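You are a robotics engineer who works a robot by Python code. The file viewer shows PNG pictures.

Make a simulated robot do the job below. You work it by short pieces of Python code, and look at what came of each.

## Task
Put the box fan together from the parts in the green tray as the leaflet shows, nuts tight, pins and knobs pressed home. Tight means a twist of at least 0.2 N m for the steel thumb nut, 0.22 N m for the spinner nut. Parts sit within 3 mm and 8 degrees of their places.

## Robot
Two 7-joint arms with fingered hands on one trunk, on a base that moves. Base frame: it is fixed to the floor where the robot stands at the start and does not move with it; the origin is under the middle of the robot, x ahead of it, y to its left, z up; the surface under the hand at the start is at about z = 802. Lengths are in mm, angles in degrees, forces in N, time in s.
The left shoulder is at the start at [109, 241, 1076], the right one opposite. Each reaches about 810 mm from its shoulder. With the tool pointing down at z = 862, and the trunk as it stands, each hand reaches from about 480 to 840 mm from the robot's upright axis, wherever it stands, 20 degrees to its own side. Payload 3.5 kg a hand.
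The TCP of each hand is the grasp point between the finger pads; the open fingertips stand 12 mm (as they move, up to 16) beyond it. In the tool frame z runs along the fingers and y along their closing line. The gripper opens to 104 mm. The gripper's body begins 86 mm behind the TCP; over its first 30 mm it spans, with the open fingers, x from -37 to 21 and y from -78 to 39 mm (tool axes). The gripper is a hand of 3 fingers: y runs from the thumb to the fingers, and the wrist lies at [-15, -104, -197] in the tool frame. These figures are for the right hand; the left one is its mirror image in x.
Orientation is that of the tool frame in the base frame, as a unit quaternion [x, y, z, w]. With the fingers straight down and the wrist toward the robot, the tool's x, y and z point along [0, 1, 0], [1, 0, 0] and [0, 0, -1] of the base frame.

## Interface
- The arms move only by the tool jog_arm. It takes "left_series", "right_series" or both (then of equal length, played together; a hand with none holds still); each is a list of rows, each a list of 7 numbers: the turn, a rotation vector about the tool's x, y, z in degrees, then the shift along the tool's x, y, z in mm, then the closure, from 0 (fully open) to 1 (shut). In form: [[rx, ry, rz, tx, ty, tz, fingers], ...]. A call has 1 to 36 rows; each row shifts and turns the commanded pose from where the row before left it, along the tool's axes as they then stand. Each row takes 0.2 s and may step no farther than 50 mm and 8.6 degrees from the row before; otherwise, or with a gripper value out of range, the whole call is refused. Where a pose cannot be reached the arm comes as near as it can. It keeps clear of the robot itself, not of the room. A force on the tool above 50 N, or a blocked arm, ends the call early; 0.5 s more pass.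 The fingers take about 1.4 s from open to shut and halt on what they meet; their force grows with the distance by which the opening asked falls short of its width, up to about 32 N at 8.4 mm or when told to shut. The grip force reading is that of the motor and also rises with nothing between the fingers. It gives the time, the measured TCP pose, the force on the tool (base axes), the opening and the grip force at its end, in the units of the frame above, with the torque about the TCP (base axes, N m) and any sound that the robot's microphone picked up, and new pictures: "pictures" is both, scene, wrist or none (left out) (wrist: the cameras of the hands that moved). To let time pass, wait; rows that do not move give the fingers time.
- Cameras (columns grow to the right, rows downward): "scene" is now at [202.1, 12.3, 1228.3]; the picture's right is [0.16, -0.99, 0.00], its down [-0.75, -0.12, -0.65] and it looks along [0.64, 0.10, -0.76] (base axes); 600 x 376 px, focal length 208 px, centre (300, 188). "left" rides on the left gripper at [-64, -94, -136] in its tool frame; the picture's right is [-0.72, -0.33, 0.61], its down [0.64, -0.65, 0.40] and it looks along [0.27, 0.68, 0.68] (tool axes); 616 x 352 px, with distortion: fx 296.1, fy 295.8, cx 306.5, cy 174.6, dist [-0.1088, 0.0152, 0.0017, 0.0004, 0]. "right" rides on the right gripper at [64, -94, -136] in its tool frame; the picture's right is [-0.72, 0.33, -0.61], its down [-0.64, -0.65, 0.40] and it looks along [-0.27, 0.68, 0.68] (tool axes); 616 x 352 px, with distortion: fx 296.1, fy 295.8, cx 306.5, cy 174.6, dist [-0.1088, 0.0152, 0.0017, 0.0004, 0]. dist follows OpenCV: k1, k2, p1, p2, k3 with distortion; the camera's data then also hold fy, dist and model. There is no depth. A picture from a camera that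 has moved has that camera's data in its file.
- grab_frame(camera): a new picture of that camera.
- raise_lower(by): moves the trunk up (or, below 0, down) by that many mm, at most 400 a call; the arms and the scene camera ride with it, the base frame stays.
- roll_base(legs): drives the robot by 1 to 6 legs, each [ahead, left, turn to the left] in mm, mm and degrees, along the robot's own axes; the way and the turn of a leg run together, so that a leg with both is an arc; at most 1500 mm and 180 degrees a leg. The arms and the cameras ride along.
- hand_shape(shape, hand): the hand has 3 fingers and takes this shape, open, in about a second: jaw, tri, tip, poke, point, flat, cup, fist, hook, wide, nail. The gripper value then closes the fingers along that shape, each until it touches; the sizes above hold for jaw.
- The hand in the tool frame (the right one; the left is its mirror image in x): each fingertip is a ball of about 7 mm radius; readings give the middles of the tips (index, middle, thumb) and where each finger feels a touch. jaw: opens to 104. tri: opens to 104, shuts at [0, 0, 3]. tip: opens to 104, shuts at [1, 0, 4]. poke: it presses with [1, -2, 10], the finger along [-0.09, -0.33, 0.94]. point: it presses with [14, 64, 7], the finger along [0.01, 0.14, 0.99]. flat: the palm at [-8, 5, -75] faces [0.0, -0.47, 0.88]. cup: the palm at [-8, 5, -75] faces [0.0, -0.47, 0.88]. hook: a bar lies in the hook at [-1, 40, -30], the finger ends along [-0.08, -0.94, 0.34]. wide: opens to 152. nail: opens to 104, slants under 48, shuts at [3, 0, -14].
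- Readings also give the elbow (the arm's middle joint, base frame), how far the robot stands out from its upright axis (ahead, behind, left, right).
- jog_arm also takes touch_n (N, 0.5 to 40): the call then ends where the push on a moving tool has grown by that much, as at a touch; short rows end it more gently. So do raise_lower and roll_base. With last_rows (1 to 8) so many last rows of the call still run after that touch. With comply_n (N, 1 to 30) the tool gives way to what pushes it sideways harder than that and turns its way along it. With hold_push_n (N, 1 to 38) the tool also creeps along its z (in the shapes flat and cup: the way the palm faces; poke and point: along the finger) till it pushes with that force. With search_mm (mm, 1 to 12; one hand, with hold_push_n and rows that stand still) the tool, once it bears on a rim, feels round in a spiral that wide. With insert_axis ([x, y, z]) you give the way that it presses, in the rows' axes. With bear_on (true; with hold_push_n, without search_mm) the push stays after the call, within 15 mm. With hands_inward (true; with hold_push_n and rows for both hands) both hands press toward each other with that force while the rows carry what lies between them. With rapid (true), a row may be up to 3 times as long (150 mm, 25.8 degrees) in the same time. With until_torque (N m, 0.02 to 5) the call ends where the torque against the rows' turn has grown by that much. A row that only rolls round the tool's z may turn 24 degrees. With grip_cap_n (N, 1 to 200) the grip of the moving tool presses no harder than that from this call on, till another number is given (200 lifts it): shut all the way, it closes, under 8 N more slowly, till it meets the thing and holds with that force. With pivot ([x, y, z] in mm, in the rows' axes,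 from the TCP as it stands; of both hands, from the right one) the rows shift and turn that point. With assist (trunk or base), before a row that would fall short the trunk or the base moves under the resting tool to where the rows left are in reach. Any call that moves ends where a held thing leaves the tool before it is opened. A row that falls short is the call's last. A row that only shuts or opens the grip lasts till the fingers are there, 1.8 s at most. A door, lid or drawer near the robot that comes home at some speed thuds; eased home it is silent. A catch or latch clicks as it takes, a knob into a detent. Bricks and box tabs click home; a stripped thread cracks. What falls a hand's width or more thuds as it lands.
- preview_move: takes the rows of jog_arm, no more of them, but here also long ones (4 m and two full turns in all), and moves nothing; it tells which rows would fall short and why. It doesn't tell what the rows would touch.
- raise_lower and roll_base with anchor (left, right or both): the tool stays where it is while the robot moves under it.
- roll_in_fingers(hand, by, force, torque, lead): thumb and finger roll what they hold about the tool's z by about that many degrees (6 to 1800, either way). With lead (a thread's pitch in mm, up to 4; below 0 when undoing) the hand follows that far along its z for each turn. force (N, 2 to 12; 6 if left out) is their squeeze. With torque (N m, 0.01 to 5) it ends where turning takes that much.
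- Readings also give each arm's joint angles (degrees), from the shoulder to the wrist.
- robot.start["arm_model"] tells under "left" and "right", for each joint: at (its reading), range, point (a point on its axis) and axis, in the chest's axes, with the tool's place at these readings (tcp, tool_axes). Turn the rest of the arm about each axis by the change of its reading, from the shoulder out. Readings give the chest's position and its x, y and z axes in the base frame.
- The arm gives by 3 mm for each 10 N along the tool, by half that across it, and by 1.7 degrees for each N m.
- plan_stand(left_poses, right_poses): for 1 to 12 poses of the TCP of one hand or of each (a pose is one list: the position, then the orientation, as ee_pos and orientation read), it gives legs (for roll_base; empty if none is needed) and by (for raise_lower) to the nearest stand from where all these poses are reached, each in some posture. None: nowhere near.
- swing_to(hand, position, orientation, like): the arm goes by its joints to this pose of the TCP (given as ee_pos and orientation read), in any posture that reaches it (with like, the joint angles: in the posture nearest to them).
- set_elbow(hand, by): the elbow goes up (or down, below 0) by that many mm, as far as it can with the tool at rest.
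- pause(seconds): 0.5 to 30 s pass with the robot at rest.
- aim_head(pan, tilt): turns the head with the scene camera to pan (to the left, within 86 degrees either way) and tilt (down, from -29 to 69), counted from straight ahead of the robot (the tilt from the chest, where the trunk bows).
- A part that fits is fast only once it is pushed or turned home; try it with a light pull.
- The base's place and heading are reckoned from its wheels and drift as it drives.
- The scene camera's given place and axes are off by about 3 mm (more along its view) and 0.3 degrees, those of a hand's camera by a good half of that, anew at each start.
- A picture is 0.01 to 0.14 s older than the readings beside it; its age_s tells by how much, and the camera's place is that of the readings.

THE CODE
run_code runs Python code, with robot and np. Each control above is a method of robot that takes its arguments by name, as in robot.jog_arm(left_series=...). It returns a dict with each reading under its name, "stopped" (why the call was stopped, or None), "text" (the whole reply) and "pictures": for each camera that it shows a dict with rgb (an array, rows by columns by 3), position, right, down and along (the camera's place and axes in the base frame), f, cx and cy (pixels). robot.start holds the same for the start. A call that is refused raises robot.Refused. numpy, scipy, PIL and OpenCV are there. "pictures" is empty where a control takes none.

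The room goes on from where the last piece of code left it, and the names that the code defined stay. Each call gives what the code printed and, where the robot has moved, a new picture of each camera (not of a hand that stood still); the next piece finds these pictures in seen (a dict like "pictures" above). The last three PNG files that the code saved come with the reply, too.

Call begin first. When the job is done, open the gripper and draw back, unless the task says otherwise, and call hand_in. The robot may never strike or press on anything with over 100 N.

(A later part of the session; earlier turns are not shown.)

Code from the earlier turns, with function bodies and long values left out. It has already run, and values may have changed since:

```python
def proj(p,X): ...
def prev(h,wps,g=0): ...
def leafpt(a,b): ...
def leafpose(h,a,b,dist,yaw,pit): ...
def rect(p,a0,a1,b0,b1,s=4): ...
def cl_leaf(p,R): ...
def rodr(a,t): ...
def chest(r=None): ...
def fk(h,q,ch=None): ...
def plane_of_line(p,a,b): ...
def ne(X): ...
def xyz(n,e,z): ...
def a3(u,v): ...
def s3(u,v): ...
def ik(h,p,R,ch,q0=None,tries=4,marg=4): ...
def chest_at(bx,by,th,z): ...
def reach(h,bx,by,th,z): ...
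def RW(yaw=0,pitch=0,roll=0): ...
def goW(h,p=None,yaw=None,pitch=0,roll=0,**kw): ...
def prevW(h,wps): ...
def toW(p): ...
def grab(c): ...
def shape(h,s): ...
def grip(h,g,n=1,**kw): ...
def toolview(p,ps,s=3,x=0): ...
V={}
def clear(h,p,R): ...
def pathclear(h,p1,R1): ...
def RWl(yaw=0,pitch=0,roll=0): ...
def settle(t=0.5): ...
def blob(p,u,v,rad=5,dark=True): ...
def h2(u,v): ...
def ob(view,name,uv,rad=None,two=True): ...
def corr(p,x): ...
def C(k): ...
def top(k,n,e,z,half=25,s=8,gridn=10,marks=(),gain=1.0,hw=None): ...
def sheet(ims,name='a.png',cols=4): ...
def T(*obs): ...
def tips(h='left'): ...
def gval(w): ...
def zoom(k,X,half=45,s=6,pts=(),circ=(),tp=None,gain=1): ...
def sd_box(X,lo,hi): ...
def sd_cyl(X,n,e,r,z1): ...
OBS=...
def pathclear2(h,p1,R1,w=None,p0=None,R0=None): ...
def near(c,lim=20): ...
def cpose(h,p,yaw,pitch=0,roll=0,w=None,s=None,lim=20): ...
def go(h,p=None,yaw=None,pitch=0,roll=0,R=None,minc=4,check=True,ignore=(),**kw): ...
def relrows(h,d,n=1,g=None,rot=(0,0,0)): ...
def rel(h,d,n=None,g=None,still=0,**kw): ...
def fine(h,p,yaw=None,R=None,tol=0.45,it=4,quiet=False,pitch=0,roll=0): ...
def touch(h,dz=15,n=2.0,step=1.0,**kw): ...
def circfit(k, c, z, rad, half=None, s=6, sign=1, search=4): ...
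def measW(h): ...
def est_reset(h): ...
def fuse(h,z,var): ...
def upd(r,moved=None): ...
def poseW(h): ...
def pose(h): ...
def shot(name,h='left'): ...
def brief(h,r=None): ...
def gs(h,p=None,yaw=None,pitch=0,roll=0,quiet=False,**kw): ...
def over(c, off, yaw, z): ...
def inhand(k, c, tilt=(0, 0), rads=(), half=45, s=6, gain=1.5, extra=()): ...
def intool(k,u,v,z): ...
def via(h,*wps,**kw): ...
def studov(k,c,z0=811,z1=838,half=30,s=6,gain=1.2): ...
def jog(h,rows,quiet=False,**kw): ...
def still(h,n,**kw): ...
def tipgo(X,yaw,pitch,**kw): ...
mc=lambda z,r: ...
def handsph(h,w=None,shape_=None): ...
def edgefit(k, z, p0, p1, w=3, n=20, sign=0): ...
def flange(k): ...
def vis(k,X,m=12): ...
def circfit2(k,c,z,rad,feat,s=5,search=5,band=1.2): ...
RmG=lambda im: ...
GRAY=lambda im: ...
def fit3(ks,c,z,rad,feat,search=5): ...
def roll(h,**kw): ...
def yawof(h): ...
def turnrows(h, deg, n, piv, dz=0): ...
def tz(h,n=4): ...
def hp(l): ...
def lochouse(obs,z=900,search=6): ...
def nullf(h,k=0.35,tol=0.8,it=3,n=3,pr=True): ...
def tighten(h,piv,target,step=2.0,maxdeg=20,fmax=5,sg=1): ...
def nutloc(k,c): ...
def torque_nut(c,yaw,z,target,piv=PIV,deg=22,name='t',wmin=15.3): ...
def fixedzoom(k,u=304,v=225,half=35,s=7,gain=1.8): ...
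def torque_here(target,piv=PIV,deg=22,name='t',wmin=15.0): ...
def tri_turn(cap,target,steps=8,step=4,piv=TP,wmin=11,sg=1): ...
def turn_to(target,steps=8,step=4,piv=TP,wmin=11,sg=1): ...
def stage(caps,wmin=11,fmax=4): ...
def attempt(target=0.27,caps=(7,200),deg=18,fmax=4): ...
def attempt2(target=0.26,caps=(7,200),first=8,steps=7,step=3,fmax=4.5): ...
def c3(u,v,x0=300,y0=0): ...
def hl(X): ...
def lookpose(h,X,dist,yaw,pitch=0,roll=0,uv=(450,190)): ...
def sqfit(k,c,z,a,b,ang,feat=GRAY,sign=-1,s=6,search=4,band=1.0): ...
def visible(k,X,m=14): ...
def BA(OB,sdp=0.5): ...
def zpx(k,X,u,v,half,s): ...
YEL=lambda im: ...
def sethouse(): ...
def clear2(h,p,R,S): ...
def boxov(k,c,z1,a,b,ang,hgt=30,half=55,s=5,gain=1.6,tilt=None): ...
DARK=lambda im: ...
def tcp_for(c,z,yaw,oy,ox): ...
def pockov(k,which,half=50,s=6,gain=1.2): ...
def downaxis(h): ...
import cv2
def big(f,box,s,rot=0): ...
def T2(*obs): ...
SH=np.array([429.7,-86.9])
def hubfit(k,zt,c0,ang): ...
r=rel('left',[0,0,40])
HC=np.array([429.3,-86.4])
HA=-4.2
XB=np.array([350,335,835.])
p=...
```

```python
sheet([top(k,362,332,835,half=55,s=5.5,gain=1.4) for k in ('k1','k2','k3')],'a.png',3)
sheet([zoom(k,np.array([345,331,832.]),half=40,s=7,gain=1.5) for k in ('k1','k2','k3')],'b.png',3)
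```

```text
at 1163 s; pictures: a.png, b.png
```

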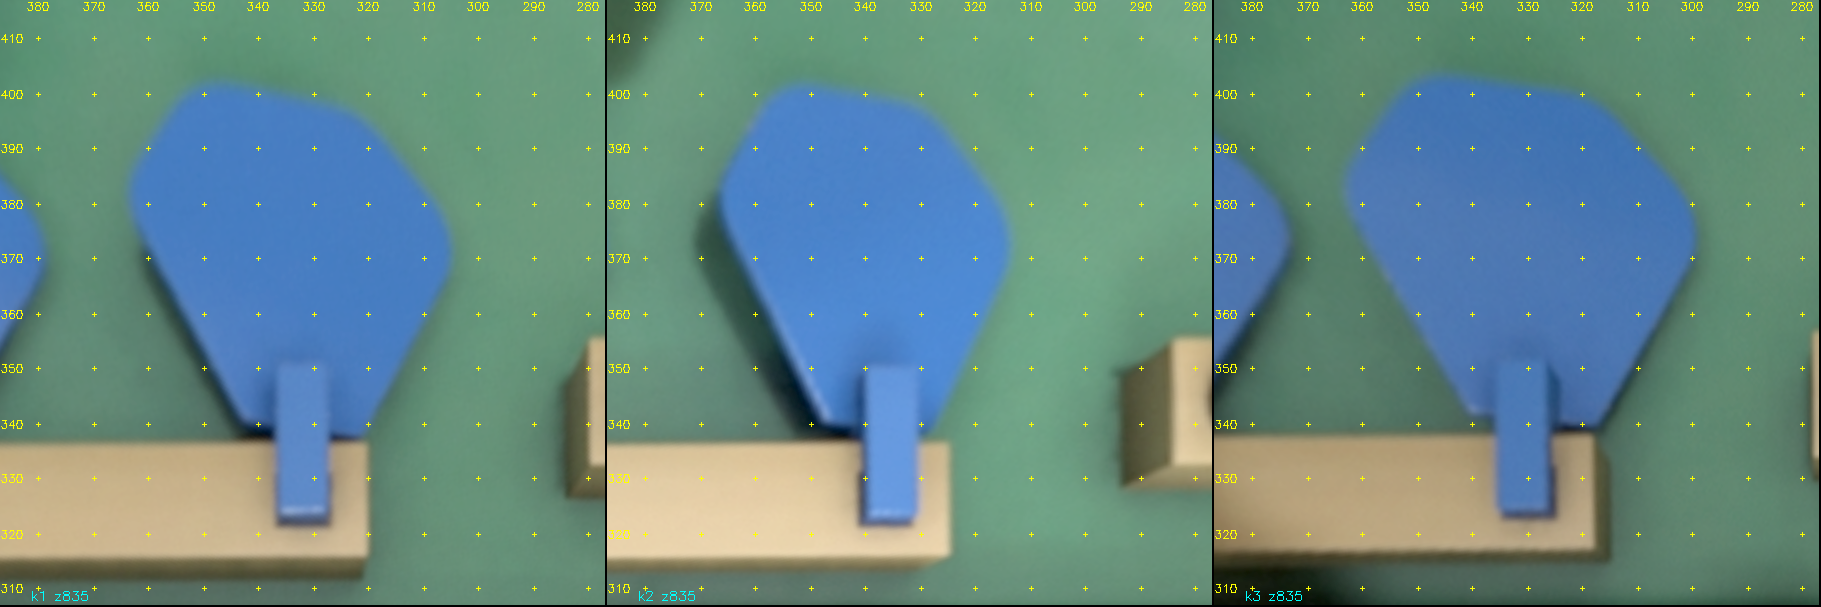

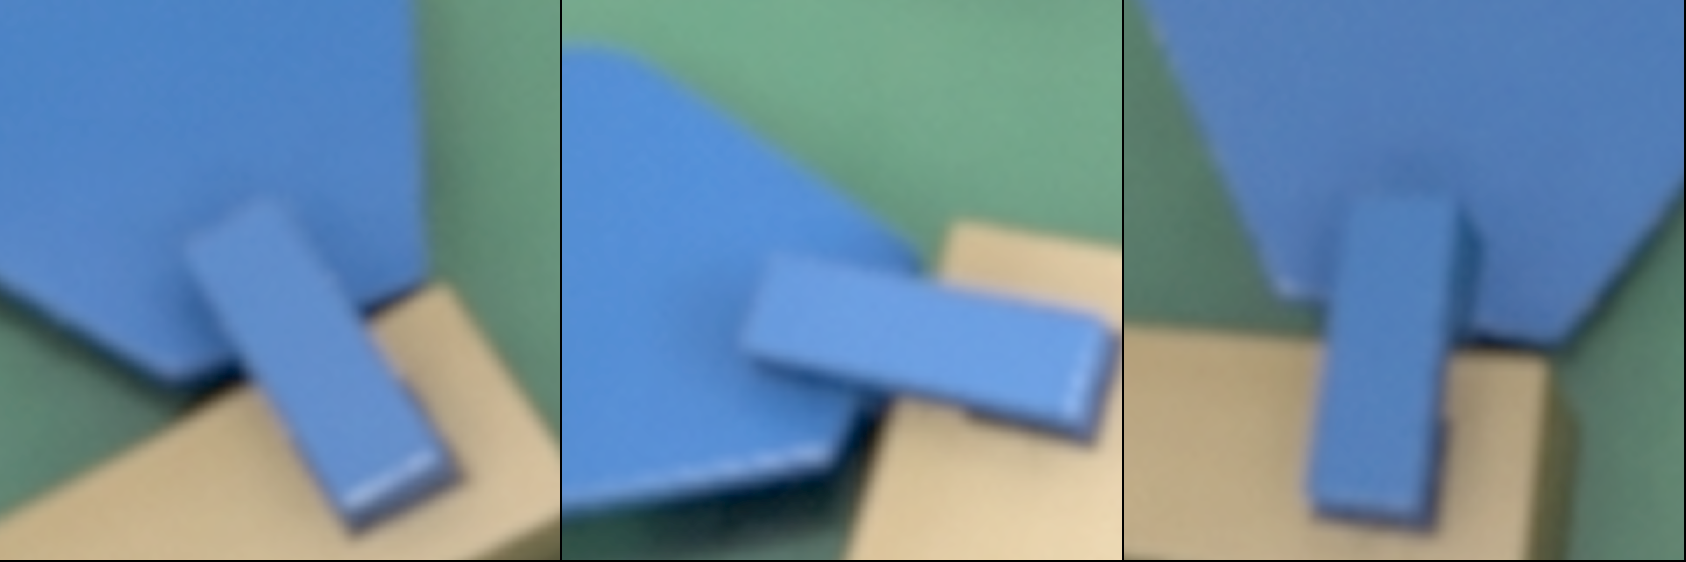

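```python
P={'stemFL':[(351.2,336.5),(350.6,339.8),(351.8,335.2)],
'stemFR':[(351,327.8),(350.6,330.6),(351.8,326.5)],
'stemNL':[(323.5,336.3),(322.5,340),(324,335.3)],
'stemNR':[(323.8,327.6),(322.5,331),(324,326.3)],
'rackFR':[(336.8,320.1),(336.6,324.7),(338,317.8)],
'rackNR':[(316,320.1),(316,324.5),(317.3,317.9)],
'padL':[(382,363.5),(381,366.5),(383.5,363)],
'padR':[(371.5,304.8),(372.5,313.5),(374,299)],
'rootL':[(340.3,343),(340.3,347.5),(342,340.3)],
'tipL':[(401.5,351.5),(400.5,356),(402.8,350.5)]}
for n,l in P.items():
    print(n,end=' '); T2(*[(k,a,b,835) for k,(a,b) in zip(('k1','k2','k3'),l)])
for k in ('k1','k2','k3'): print(C(k)['position'] if isinstance(C(k),dict) else C(k))
```

```text
stemFL [354.26 337.29 827.62] [0.7, 0.9, 0.3]
stemFR [353.87 328.08 828.41] [0.5, 0.8, 0.4]
stemNL [325.24 337.33 827.58] [1.0, 1.2, 0.4]
stemNR [325.28 328.06 827.81] [1.1, 1.3, 0.3]
rackFR [340.97 320.03 823.59] [0.7, 1.0, 0.4]
rackNR [318.83 320.04 824.01] [0.7, 0.9, 0.5]
padL [385.73 365.29 828.98] [0.7, 1.3, 1.0]
padR [386.75 301.66 808.85] [0.8, 1.0, 0.3]
rootL [345.24 344.29 822.77] [0.5, 1.0, 0.6]
tipL [408.08 353.58 825.78] [1.1, 1.3, 0.8]
[ 263.67  329.35 1011.08]
[ 284.28  389.16 1010.17]
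[ 285.98  280.07 1010.77]
at 1163 s; pictures: none, as the robot has not moved
```

```python
sheet([top(k,362,490,827.8,half=120,s=3.5,gain=1.4,gridn=20,hw=70) for k in ('k1','k3')],'a.png',1)
def reach(h,p,yaw,pitch=0,roll=0):
    try:
        return prevW(h,[(p,yaw,pitch,roll)])
    except Exception as e: return repr(e)
print(reach('left',[330,332.7,817],-90))
print(reach('left',[330,332.7,817],90))
```

```text
every row is in reach
left fingertips at the last pose, as now bent (base frame): [[373.0, 257.0, 813.0], [386.0, 282.0, 864.0], [380.0, 303.0, 814.0]]
{'stopped': None, 'text': 'every row is in reach\nleft fingertips at the last pose, as now bent (base frame): [[373.0, 257.0, 813.0], [386.0, 282.0, 864.0], [380.0, 303.0, 814.0]]', 'every row is in reach': '', 'left fingertips at the last pose, as now bent (base frame)': [[373.0, 257.0, 813.0], [386.0, 282.0, 864.0], [380.0, 303.0, 814.0]], 'pictures': {}}
every row is in reach
left fingertips at the last pose, as now bent (base frame): [[380.0, 301.0, 813.0], [367.0, 276.0, 864.0], [373.0, 255.0, 814.0]]
{'stopped': None, 'text': 'every row is in reach\nleft fingertips at the last pose, as now bent (base frame): [[380.0, 301.0, 813.0], [367.0, 276.0, 864.0], [373.0, 255.0, 814.0]]', 'every row is in reach': '', 'left fingertips at the last pose, as now bent (base frame)': [[380.0, 301.0, 813.0], [367.0, 276.0, 864.0], [373.0, 255.0, 814.0]], 'pictures': {}}
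at 1163 s; pictures: scene, a.png
```

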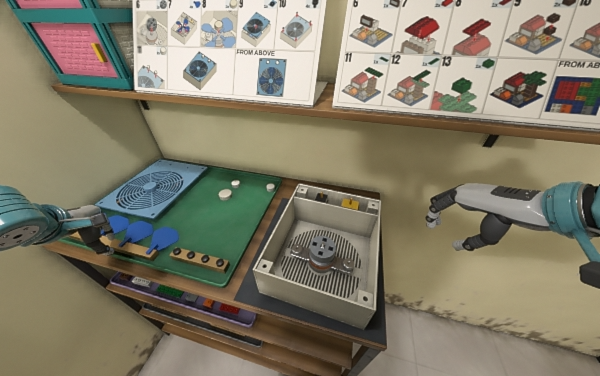

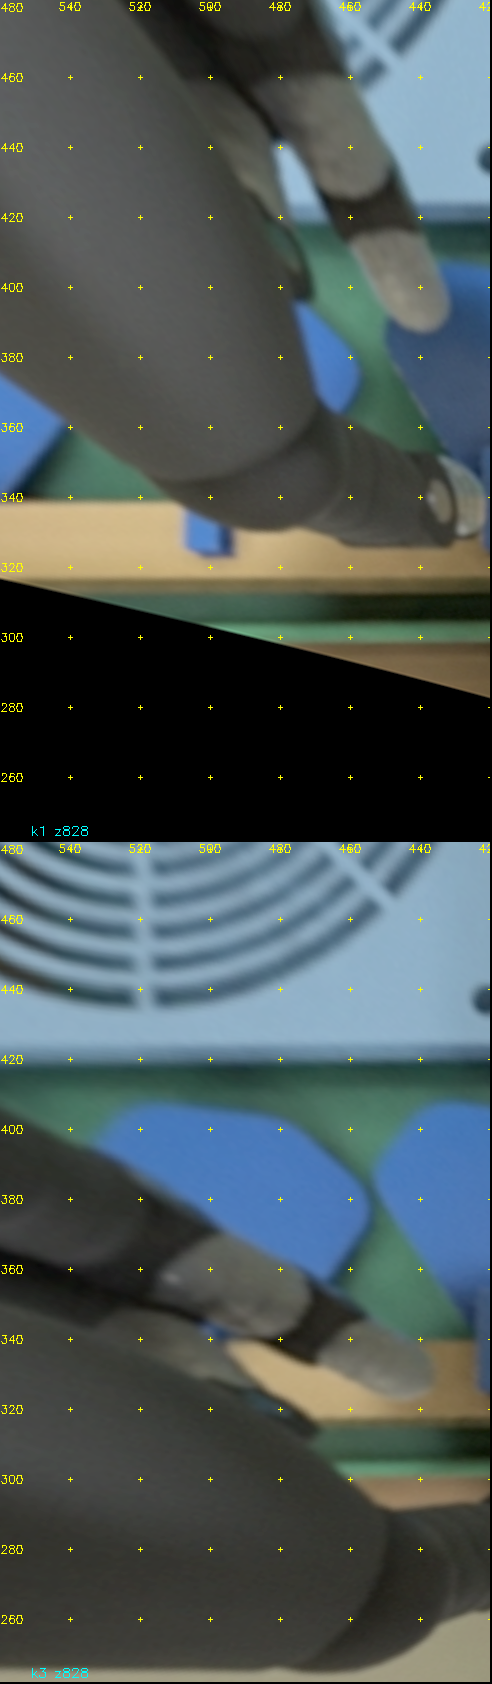

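```python
import io,contextlib
def pv(h,wps):
    with contextlib.redirect_stdout(io.StringIO()):
        try: r=prevW(h,wps)
        except Exception as e: return 'EXC '+str(e)[:200]
    return r['text'].split('\nleft fingertips')[0].split('\nright fingertips')[0][:330].replace('\n',' | ')
EB=[332.7,417.5,502.3,587]
for e in EB:
    for y in (-90,90):
        print(e,y,pv('left',[([330,e,870],y/2,0,0),([330,e,870],y,0,0),([330,e,816],y,0,0)]))
for y in (-94,-4,86):
    print('hub',y,pv('left',[([380,250,940],0,0,0),([430,-86,940],y/2,0,0),([430,-86,940],y,0,0),([430,-86,864],y,0,0)]))
```

```text
332.7 -90 every row is in reach
332.7 90 every row is in reach
417.5 -90 every row is in reach
417.5 90 every row is in reach
502.3 -90 every row is in reach
502.3 90 every row is in reach
587 -90 left hand would fall short: row 8, 9, 10, 11, 12, 13 (row 8: joint 5 at its end (1 is at the shoulder); short by 13.0 mm and 6.0 degrees; no clear posture reaches the last pose from here; it does with the base 71.0 mm ahead and 71.0 to the left and the trunk moved by -150.0; with assist the robot looks for a place from which the
587 90 every row is in reach
hub -94 every row is in reach
hub -4 every row is in reach
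hub 86 every row is in reach
at 1163 s; pictures: scene
```

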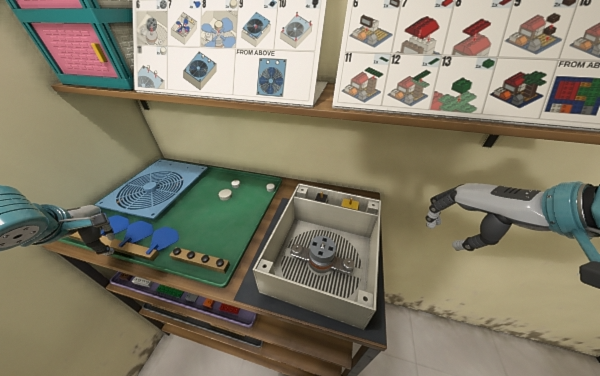

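```python
OBS.pop('blades',None)
OBS['rack']=('b',(319,320,800),(341,600,824))
for i,e in enumerate(EB): OBS['pad%d'%i]=('b',(345,e-32,800),(409,e+33,829))
OBS['grille']=('b',(420,410,800),(705,640,835))
gs('left',[335,345,890],0)
shape('left','nail'); r=grip('left',gval(22),grip_cap_n=5)
print(r['left_fingertips'])
p=over([331,332.7],(-2.5,-0.5),-90,850); print(p)
gs('left',p,-90)
print(tips()); shot('k4','left')
sheet([top('k4',345,332.7,827.8,half=35,s=8,gain=1.4)],'a.png',1)
```

```text
L [335.4 345.5 888.4] yaw -0.1 z [0. 0.] Fm [-0.3  0.3  0.1] T [-0.    0.02  0.  ] w 31.2 gf 0.1
L [335.4 345.5 888.4] yaw -0.1 z [0. 0.] Fm [0.1 0.  0.1] T [ 0.02 -0.02 -0.01] w 24.1 gf 0.0
[[-2.4, 17.9, -14.3], [9.1, -3.9, -47.7], [-1.8, -19.1, -15.1]]
[333.5 332.2 850. ]
L [333.9 331.4 851.5] yaw -90.0 z [ 0. -0.] Fm [ 0.2 -0.1 -0.1] T [-0.02  0.01  0.  ] w 24.0 gf 0.0
[[332.   312.85 865.74]
 [342.57 335.19 898.75]
 [330.87 351.75 866.78]]
at 1172 s; pictures: scene, left, a.png
```

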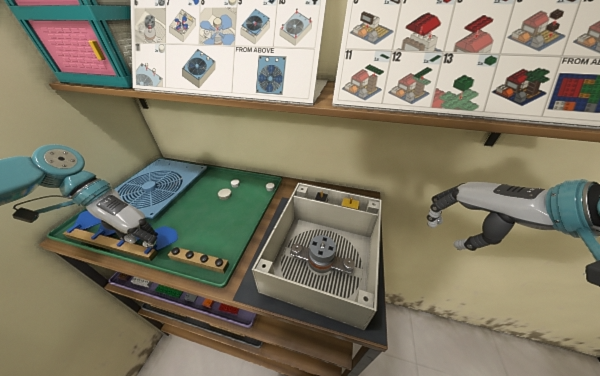

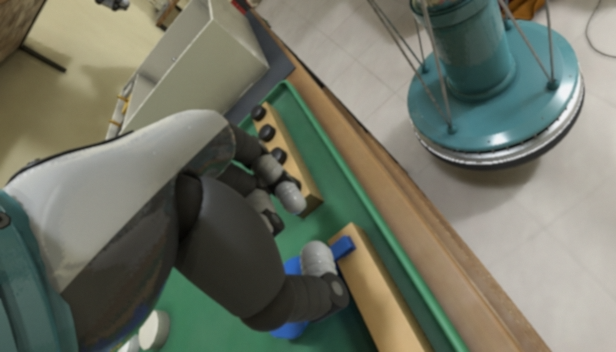

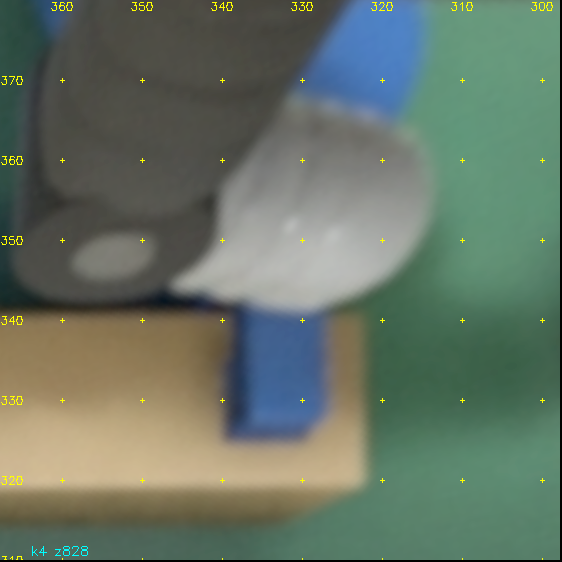

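```python
r=grip('left',gval(16)); print(r['left_fingertips'])
p=over([331.5,332.3],(-2.2,-0.5),-90,826)
gs('left',p,-90,ignore=('rack','pad0'))
print(tips()); shot('k5','left')
r=touch('left',dz=14,n=1.5,step=0.8); print(r['stopped'])
r=still('left',3); print(tips())
shot('k6','left')
sheet([zoom(k,np.array([331,332.3,826.]),half=45,s=7,gain=1.3) for k in ('k5','k6')],'a.png',2)
```

```text
L [334.6 331.2 851.7] yaw -89.8 z [ 0. -0.] Fm [ 0.3 -0.2 -0.1] T [ 0.02  0.   -0.01] w 16.8 gf 0.1
[[-3.3, 13.3, -14.2], [9.0, -4.4, -49.7], [-2.6, -14.7, -16.4]]
L [332.7 331.  826.2] yaw -89.8 z [-0.    0.01] Fm [0.  0.3 0.1] T [-0.02  0.02  0.01] w 17.0 gf 0.1
[[330.19 314.32 840.74]
 [340.95 334.45 873.76]
 [329.91 346.11 841.63]]
L [332.6 331.7 816.7] yaw -89.8 z [-0.    0.01] F [-0.8  0.6  2.1] T [-0.03 -0.02 -0.01] w 16.6 gf 0.0 STOP stopped in row 15 (left hand): the force on the tool changed by as much as 
    left_touch: [[-6.0, 12.5, -6.8], -, -]
stopped in row 15 (left hand): the force on the tool changed by as much as was asked; the commanded pose now lies on the row's line, as far along as the tool got
L [332.6 331.7 816.7] yaw -89.8 z [-0.    0.01] Fm [-0.1  0.4  1.4] T [-0.01  0.01 -0.04] w 16.5 gf 0.1
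    left_touch: [[-6.2, 12.2, -6.7], -, -]
[[330.03 314.98 831.2 ]
 [340.78 335.12 864.22]
 [329.74 346.78 832.09]]
at 1179 s; pictures: scene, left, a.png
```

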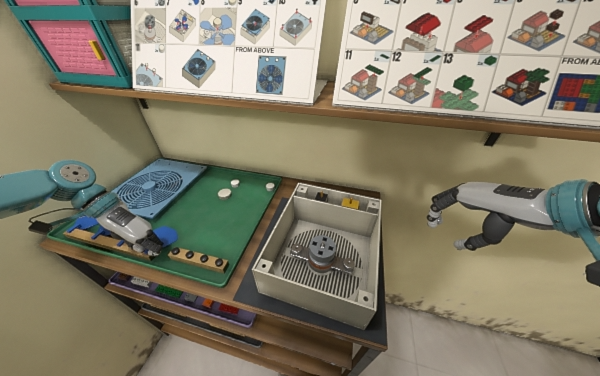

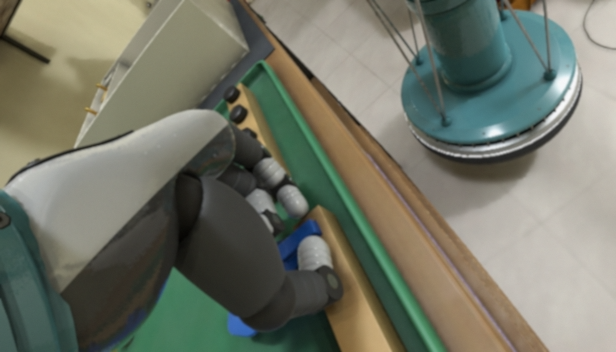

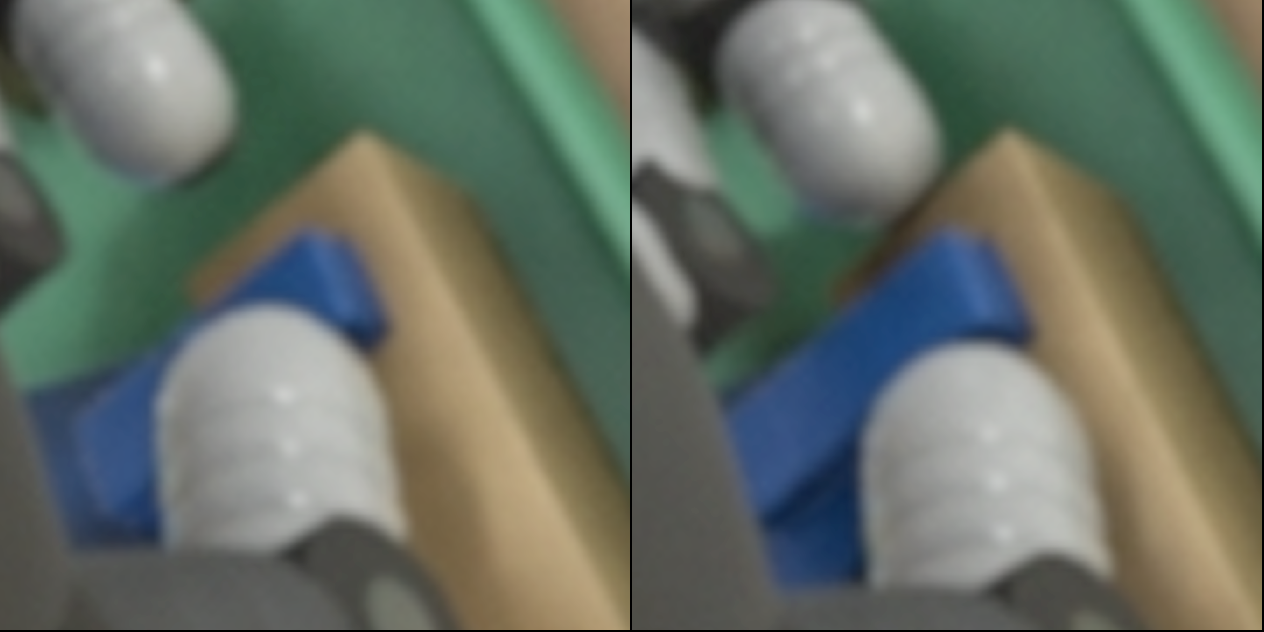

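```python
r=rel('left',[0,0,1.5],n=1); r=rel('left',[0.5,1.8,0],n=1,still=1)
r=still('left',4,hold_push_n=2)
r=jog('left',[[0,0,0,0,0,0,1]]*5,grip_cap_n=5,hold_push_n=1.5)
print(r['left_fingertips']); 
r=still('left',3); print(tips())
shot('k7','left')
sheet([zoom(k,np.array([331,332.3,826.]),half=45,s=7,gain=1.3) for k in ('k6','k7')],'a.png',2)
```

```text
L [332.4 332.3 817.8] yaw -89.8 z [-0.    0.01] F [ 0.3 -0.2 -0.3] T [ 0.02 -0.01  0.03] w 16.5 gf 0.0
L [333.  334.1 817.5] yaw -89.8 z [-0.    0.01] F [-0.2 -0.7 -0.9] T [ 0.02  0.01 -0.01] w 16.5 gf 0.0
L [333.1 334.  816.3] yaw -89.8 z [-0.    0.01] Fm [-0.1 -0.   0.8] T [-0.04  0.    0.01] w 17.0 gf 0.1
L [333.6 333.5 816. ] yaw -90.0 z [-0.    0.01] Fm [ 0.5 -2.4  1.5] T [-0.01  0.05  0.  ] w 7.5 gf 5.4
    left_touch: [[-1.1, 5.5, -8.9], -, [-1.9, -5.6, -11.6]]
[[-3.5, 9.4, -14.6], [9.4, -2.8, -56.5], [-3.0, -11.1, -16.5]]
L [333.6 333.5 816. ] yaw -90.0 z [-0.    0.01] Fm [ 0.9 -3.   2.1] T [ 0.01  0.01 -0.01] w 7.5 gf 4.9
    left_touch: [[-0.7, 5.6, -9.0], -, [-1.8, -5.1, -11.4]]
[[330.07 324.02 830.55]
 [342.18 336.17 873.22]
 [330.56 344.51 832.57]]
at 1184 s; pictures: scene, left, a.png
```

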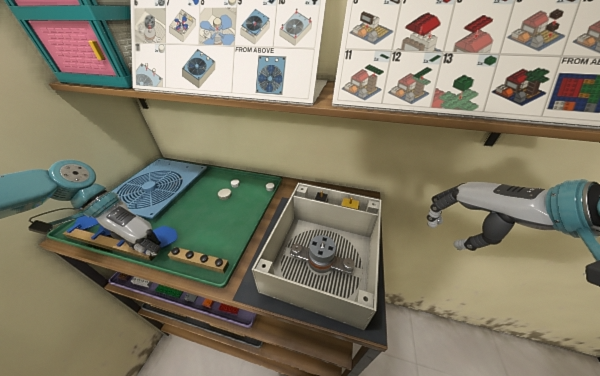

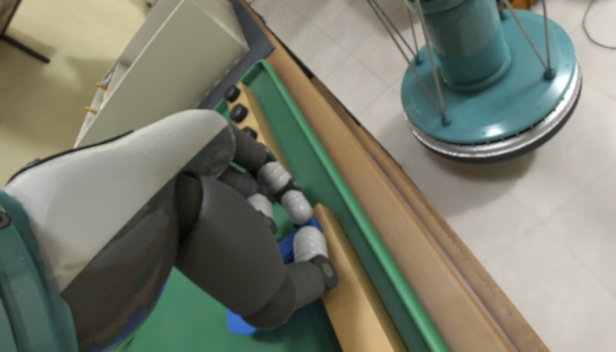

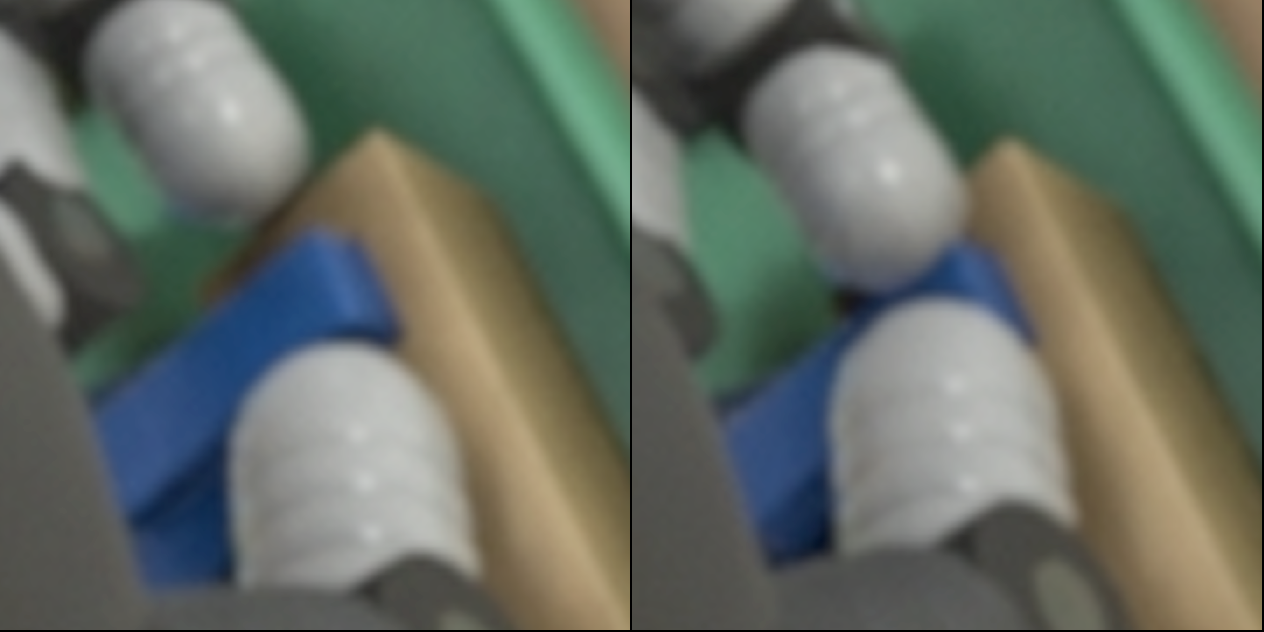

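```python
r=rel('left',[0,-0.9,0.3],n=1,still=3)
r=rel('left',[0,0,3],n=3,still=3)
shot('k8','left')
r=rel('left',[0,0,5],n=4,still=3)
shot('k9','left')
sheet([zoom(k,np.array([335,332.3,828.]),half=60,s=5,gain=1.3) for k in ('k7','k8','k9')],'a.png',3)
```

```text
L [333.8 332.6 816.3] yaw -89.8 z [-0.    0.01] Fm [ 0.3 -1.   2.4] T [-0.01  0.01 -0.02] w 7.1 gf 5.0
    left_touch: [[-2.5, 6.4, -8.2], -, [-2.2, -5.0, -10.6]]
L [333.9 332.7 819.1] yaw -89.8 z [-0.    0.01] Fm [ 0.2 -1.4 -0.5] T [ 0.01 -0.01  0.  ] w 6.5 gf 4.8
    left_touch: [[0.4, 4.9, -8.6], -, [0.6, -5.2, -8.2]]
L [333.6 332.9 823.5] yaw -89.8 z [-0.    0.01] Fm [-0.2 -0.9 -0.8] T [ 0.02 -0.01 -0.01] w 6.7 gf 4.4
    left_touch: [[1.0, 5.0, -8.1], -, [1.6, -6.1, -8.1]]
at 1187 s; pictures: scene, left, a.png
```

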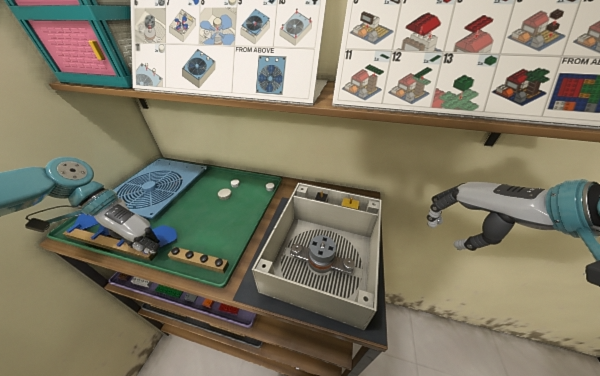

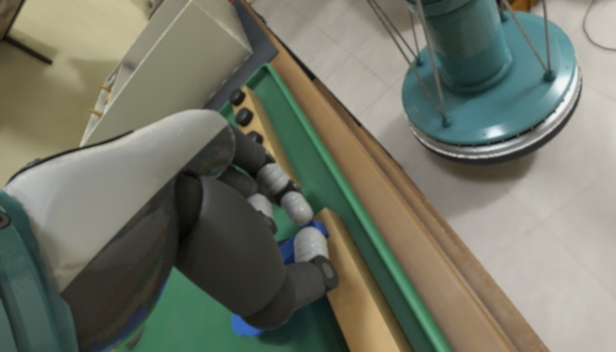

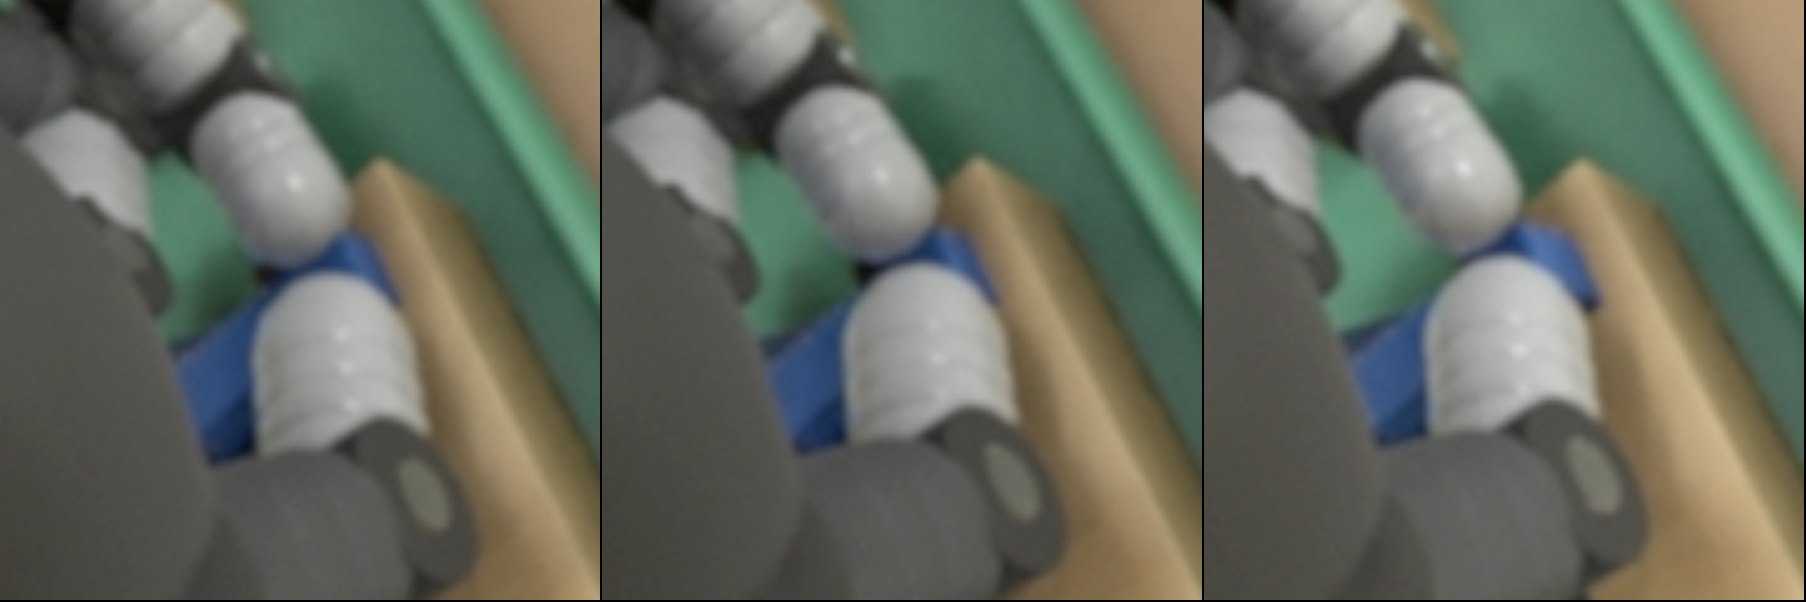

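```python
r=rel('left',[0,-0.3,0],n=1,still=1)
r=grip('left',1,grip_cap_n=8); r=still('left',2)
shot('k10','left')
r=rel('left',[0,0,4],n=4,still=3)
shot('k11','left')
def crop(k,box=(220,150,380,350),s=4,gain=1.3):
    im=V[k]['rgb'][box[1]:box[3],box[0]:box[2]]
    im=cv2.resize(im,None,fx=s,fy=s,interpolation=cv2.INTER_CUBIC)
    im=np.clip(im.astype(float)*gain,0,255).astype(np.uint8); cv2.putText(im,k,(5,20),0,0.6,(255,255,0),2); return im
sheet([crop(k,(220,170,370,350),3) for k in ('k7','k9','k10','k11')],'a.png',4)
```

```text
L [333.3 333.  822.9] yaw -89.8 z [-0.    0.01] F [ 0.5 -0.1 -0.5] T [ 0.01 -0.03  0.02] w 6.7 gf 5.6
    left_touch: [[1.2, 5.3, -8.2], -, [0.9, -6.3, -7.6]]
L [333.3 333.  822.9] yaw -89.8 z [-0.    0.01] Fm [ 0.1 -0.9 -0. ] T [ 0.01 -0.01  0.03] w 5.2 gf 7.8
    left_touch: [[1.7, 3.4, -7.5], -, [0.6, -5.8, -7.5]]
L [333.3 333.  822.9] yaw -89.8 z [-0.    0.01] Fm [-0.1 -0.5  0.1] T [0.01 0.   0.  ] w 5.2 gf 8.6
    left_touch: [[0.4, 4.2, -7.0], -, [0.6, -6.1, -7.9]]
L [333.3 333.4 826.6] yaw -89.8 z [-0.    0.01] Fm [-0.2 -0.7 -0.4] T [0.01 0.01 0.01] w 5.2 gf 7.8
    left_touch: [[0.8, 4.1, -7.0], -, [1.4, -5.8, -8.3]]
at 1190 s; pictures: scene, left, a.png
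```

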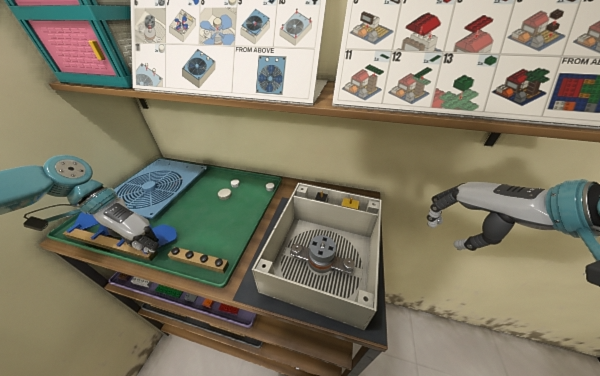

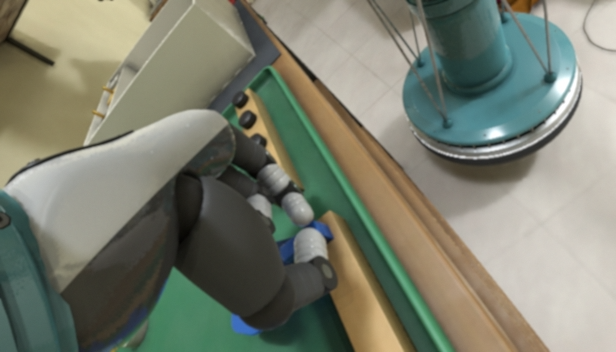

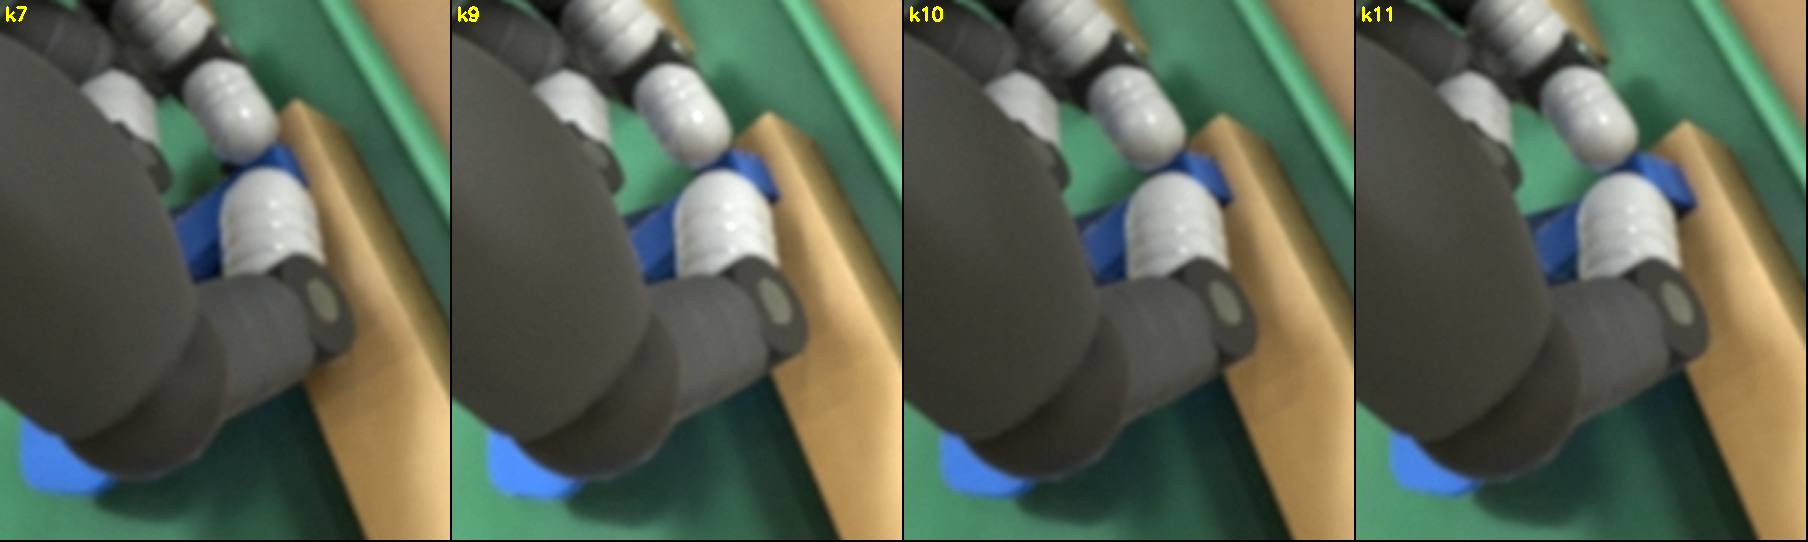

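```python
r=rel('left',[0,0,5],n=4,still=2); shot('k12','left')
r=rel('left',[0,0,5],n=4,still=2); shot('k13','left')
r=rel('left',[0,0,4],n=4,still=4); shot('k14','left')
sheet([crop(k,(220,170,370,350),3) for k in ('k11','k12','k13','k14')],'a.png',4)
```

```text
L [333.1 333.  831.8] yaw -89.8 z [-0.    0.01] Fm [-0.  -0.2  0.1] T [-0.02 -0.01  0.  ] w 5.2 gf 7.5
    left_touch: [[0.9, 3.9, -7.7], -, [3.0, -6.2, -7.9]]
L [333.1 333.  836.8] yaw -89.8 z [-0.    0.01] Fm [-0.2  0.4 -0.1] T [-0.01  0.01 -0.02] w 5.2 gf 8.0
    left_touch: [[1.1, 3.9, -6.9], -, [2.8, -6.4, -8.1]]
L [333.5 332.8 840.8] yaw -89.8 z [-0.    0.01] Fm [-0.1 -0.2 -0.4] T [ 0.02 -0.02 -0.02] w 5.2 gf 8.1
    left_touch: [[1.3, 4.1, -7.2], -, [2.4, -5.7, -8.1]]
at 1195 s; pictures: scene, left, a.png
```

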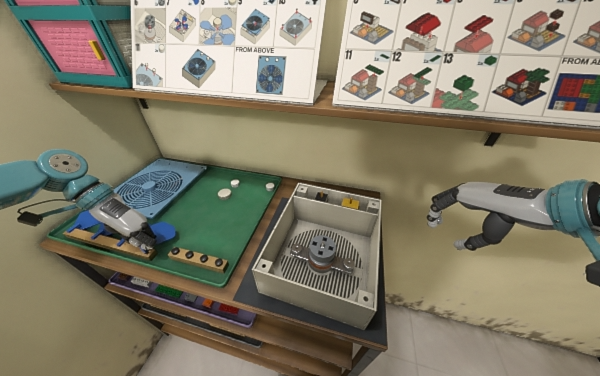

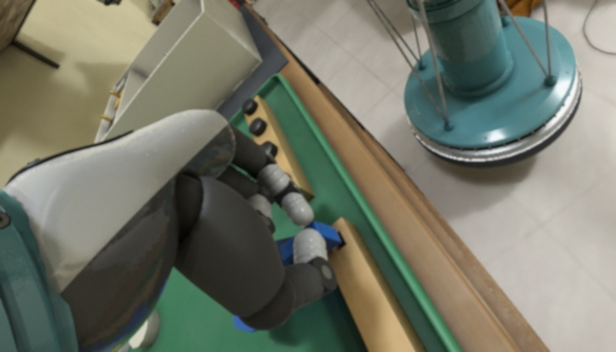

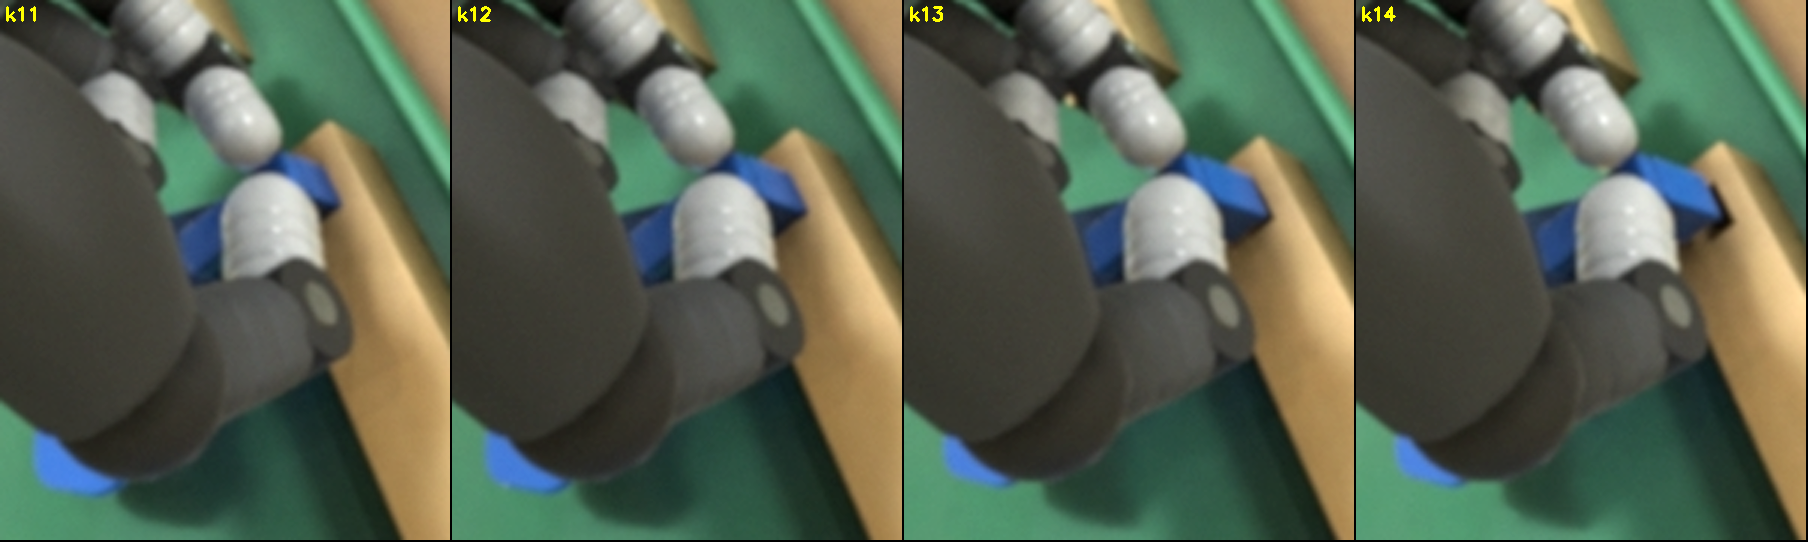

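```python
r=robot.pause(seconds=3); settle(); shot('k15','left')
from scipy.spatial.transform import Rotation as Rot
LP=21.5
def blade_lines(L=None):
    L=L or LP; a=4.65
    top=[(-a,-a,0),(24.3,-a,0),(24.3,a,0),(-a,a,0),(-a,-a,0)]
    bot=[(-a,-a,-L),(a,-a,-L),(a,a,-L),(-a,a,-L),(-a,-a,-L)]
    ls=[top,bot]+[[(x,y,0),(x,y,-L)] for x,y in((-a,-a),(-a,a))]+[[(a,y,-4),(a,y,-L)] for y in (-a,a)]
    zz=lambda y:-8.8+0.315*y
    ls.append([(x,y,zz(y)) for x,y in ((15.3,11.6),(52,31),(56,32.4),(61,31),(76,21),(78.5,14),(78.5,-12),(76,-20),(61,-30),(56.5,-31.2),(52,-30),(15.3,-11.6),(15.3,11.6))])
    return [np.array(l,float) for l in ls]
def bladeov(k,o,Rb,box=(220,170,370,350),s=5,gain=1.4):
    im=crop(k,box,s,gain).copy()
    for l in blade_lines():
        uv=np.array([np.ravel(proj(C(k),o+Rb@x))[:2] for x in l])
        q=((uv-np.array(box[:2])+0.5)*s-0.5)
        cv2.polylines(im,[np.round(q*8).astype(np.int32)],False,(255,255,0),1,cv2.LINE_AA,3)
    return im
p14=V['k15']['tcp'][0]; p7=V['k7']['tcp'][0]; print(p7,p14)
o0=np.array([330.3,332.5,828.2])
sheet([bladeov('k5',o0,np.eye(3)),bladeov('k15',o0+[0,0,p14[2]-p7[2]-3],np.eye(3))],'a.png',2)
```

```text
[333.58 333.64 816.04] [333.47 332.64 840.7 ]
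at 1198 s; pictures: scene, a.png
```

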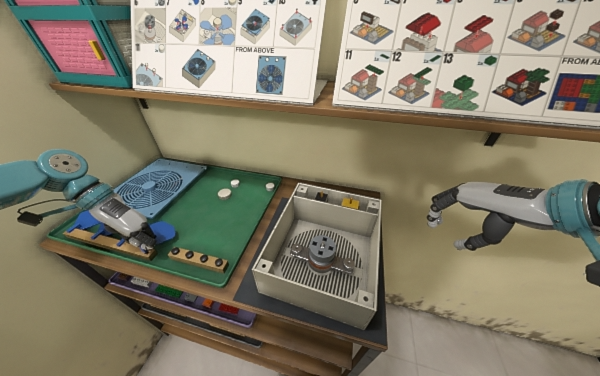

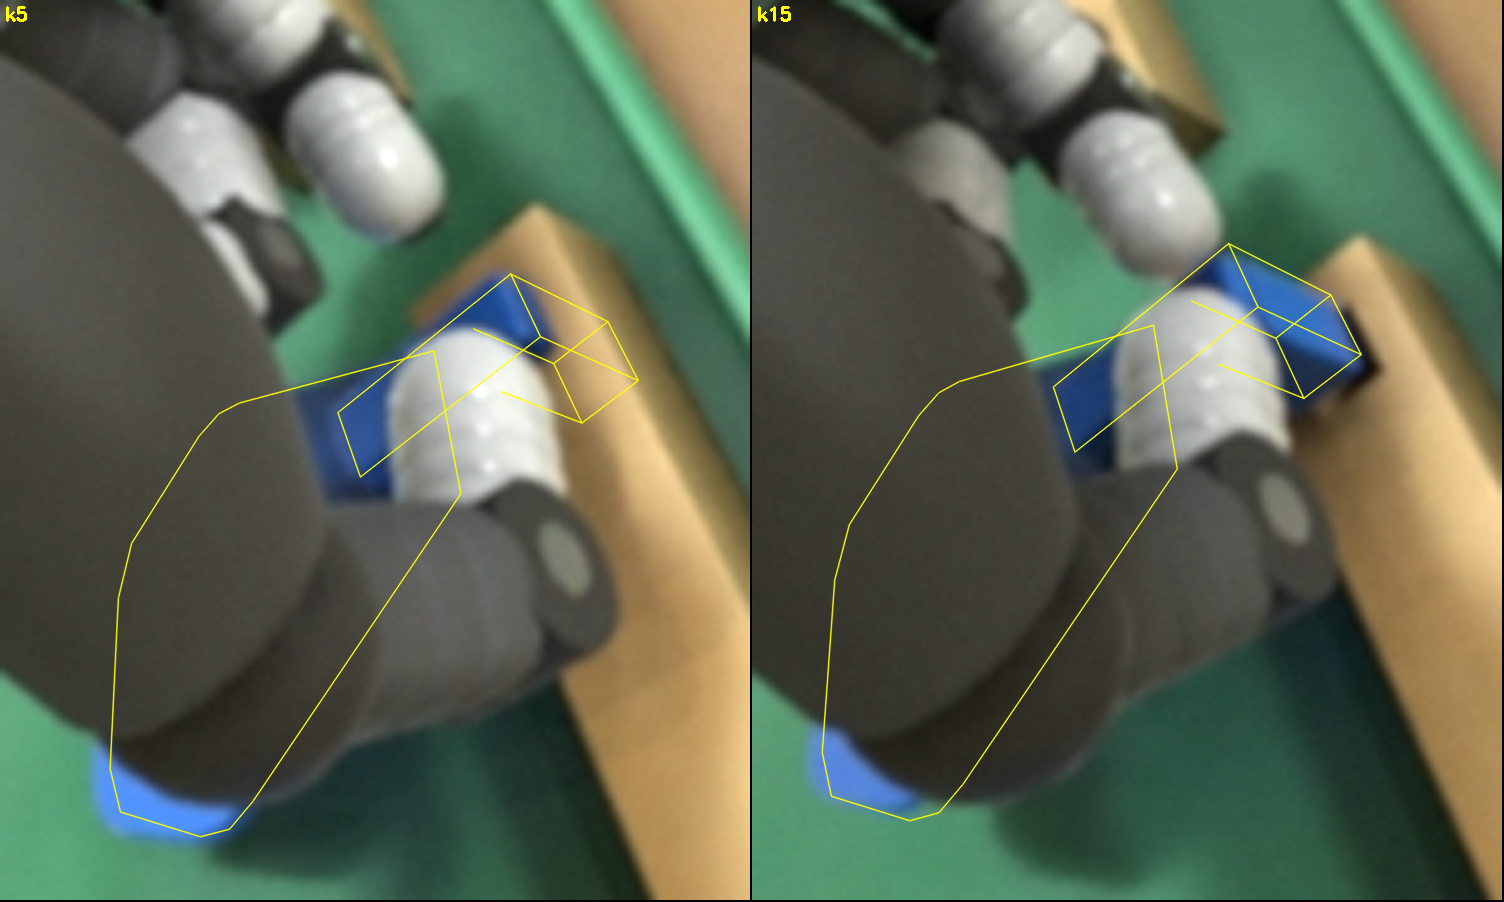

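```python
OBS.pop('pad0',None)
def sock(i):  # 0 back,1 left,2 front,3 right
    a=np.radians(HA+90*i); return HC+19.1*np.array([np.cos(a),np.sin(a)])
r=rel('left',[0,0,40],n=5)
via('left',([345,320,935],-90,0,0),([400,120,940],-92,0,0),([450,-60,938],-93,0,0))
p=over(sock(0),(-3.2,0),-93,935); gs('left',p,-93)
p[2]=897; gs('left',p,-93)
shot('k16','left')
def bladeW(k,off=(-3.2,0,-9.2),dyaw=0,sgn=1):
    p,R=V[k]['tcp']; o=p+R@np.array(off,float)
    Rb=R@np.diag([sgn,-sgn,-1.])@Rot.from_euler('z',dyaw,degrees=True).as_matrix()
    return o,Rb
def sockov(im,k,box,s,z=872,col=(0,255,255)):
    for i in range(4):
        a=np.radians(HA); Rm=np.array([[np.cos(a),-np.sin(a)],[np.sin(a),np.cos(a)]])
        l=[np.r_[sock(i)+Rm@np.array(d)*5.2,z] for d in((1,1),(1,-1),(-1,-1),(-1,1),(1,1))]
        uv=np.array([np.ravel(proj(C(k),x))[:2] for x in l]); q=((uv-np.array(box[:2])+0.5)*s-0.5)
        cv2.polylines(im,[np.round(q*8).astype(np.int32)],False,col,1,cv2.LINE_AA,3)
    return im
bx=(220,170,420,350)
sheet([sockov(bladeov('k16',*bladeW('k16'),box=bx),'k16',bx,5)],'a.png',1)
```

```text
L [333.2 332.5 881. ] yaw -89.8 z [-0.    0.01] F [ 0.1 -0.5 -0.1] T [-0.02 -0.    0.02] w 5.3 gf 8.3
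    left_touch: [[0.5, 4.1, -7.7], -, [2.9, -5.5, -7.8]]
L [449.2 -58.7 937.6] yaw -93.2 z [ 0. -0.] Fm [ 0.1 -0.1  0.1] T [0.02 0.01 0.  ] w 4.8 gf 7.6
    left_touch: [[1.2, 3.8, -8.0], -, [2.1, -6.5, -7.4]]
L [452.9 -87.5 933.5] yaw -93.1 z [-0. -0.] Fm [-0.1  0.3 -0.1] T [ 0.   -0.01  0.01] w 4.8 gf 7.8
    left_touch: [[1.0, 3.6, -8.5], -, [1.6, -5.4, -7.9]]
L [450.8 -87.6 897.3] yaw -93.1 z [-0.    0.01] Fm [ 0.3 -0.1 -0.5] T [-0.    0.03  0.05] w 4.8 gf 8.0
    left_touch: [[1.8, 4.5, -7.6], -, [1.9, -5.4, -8.4]]
at 1207 s; pictures: scene, left, a.png
```

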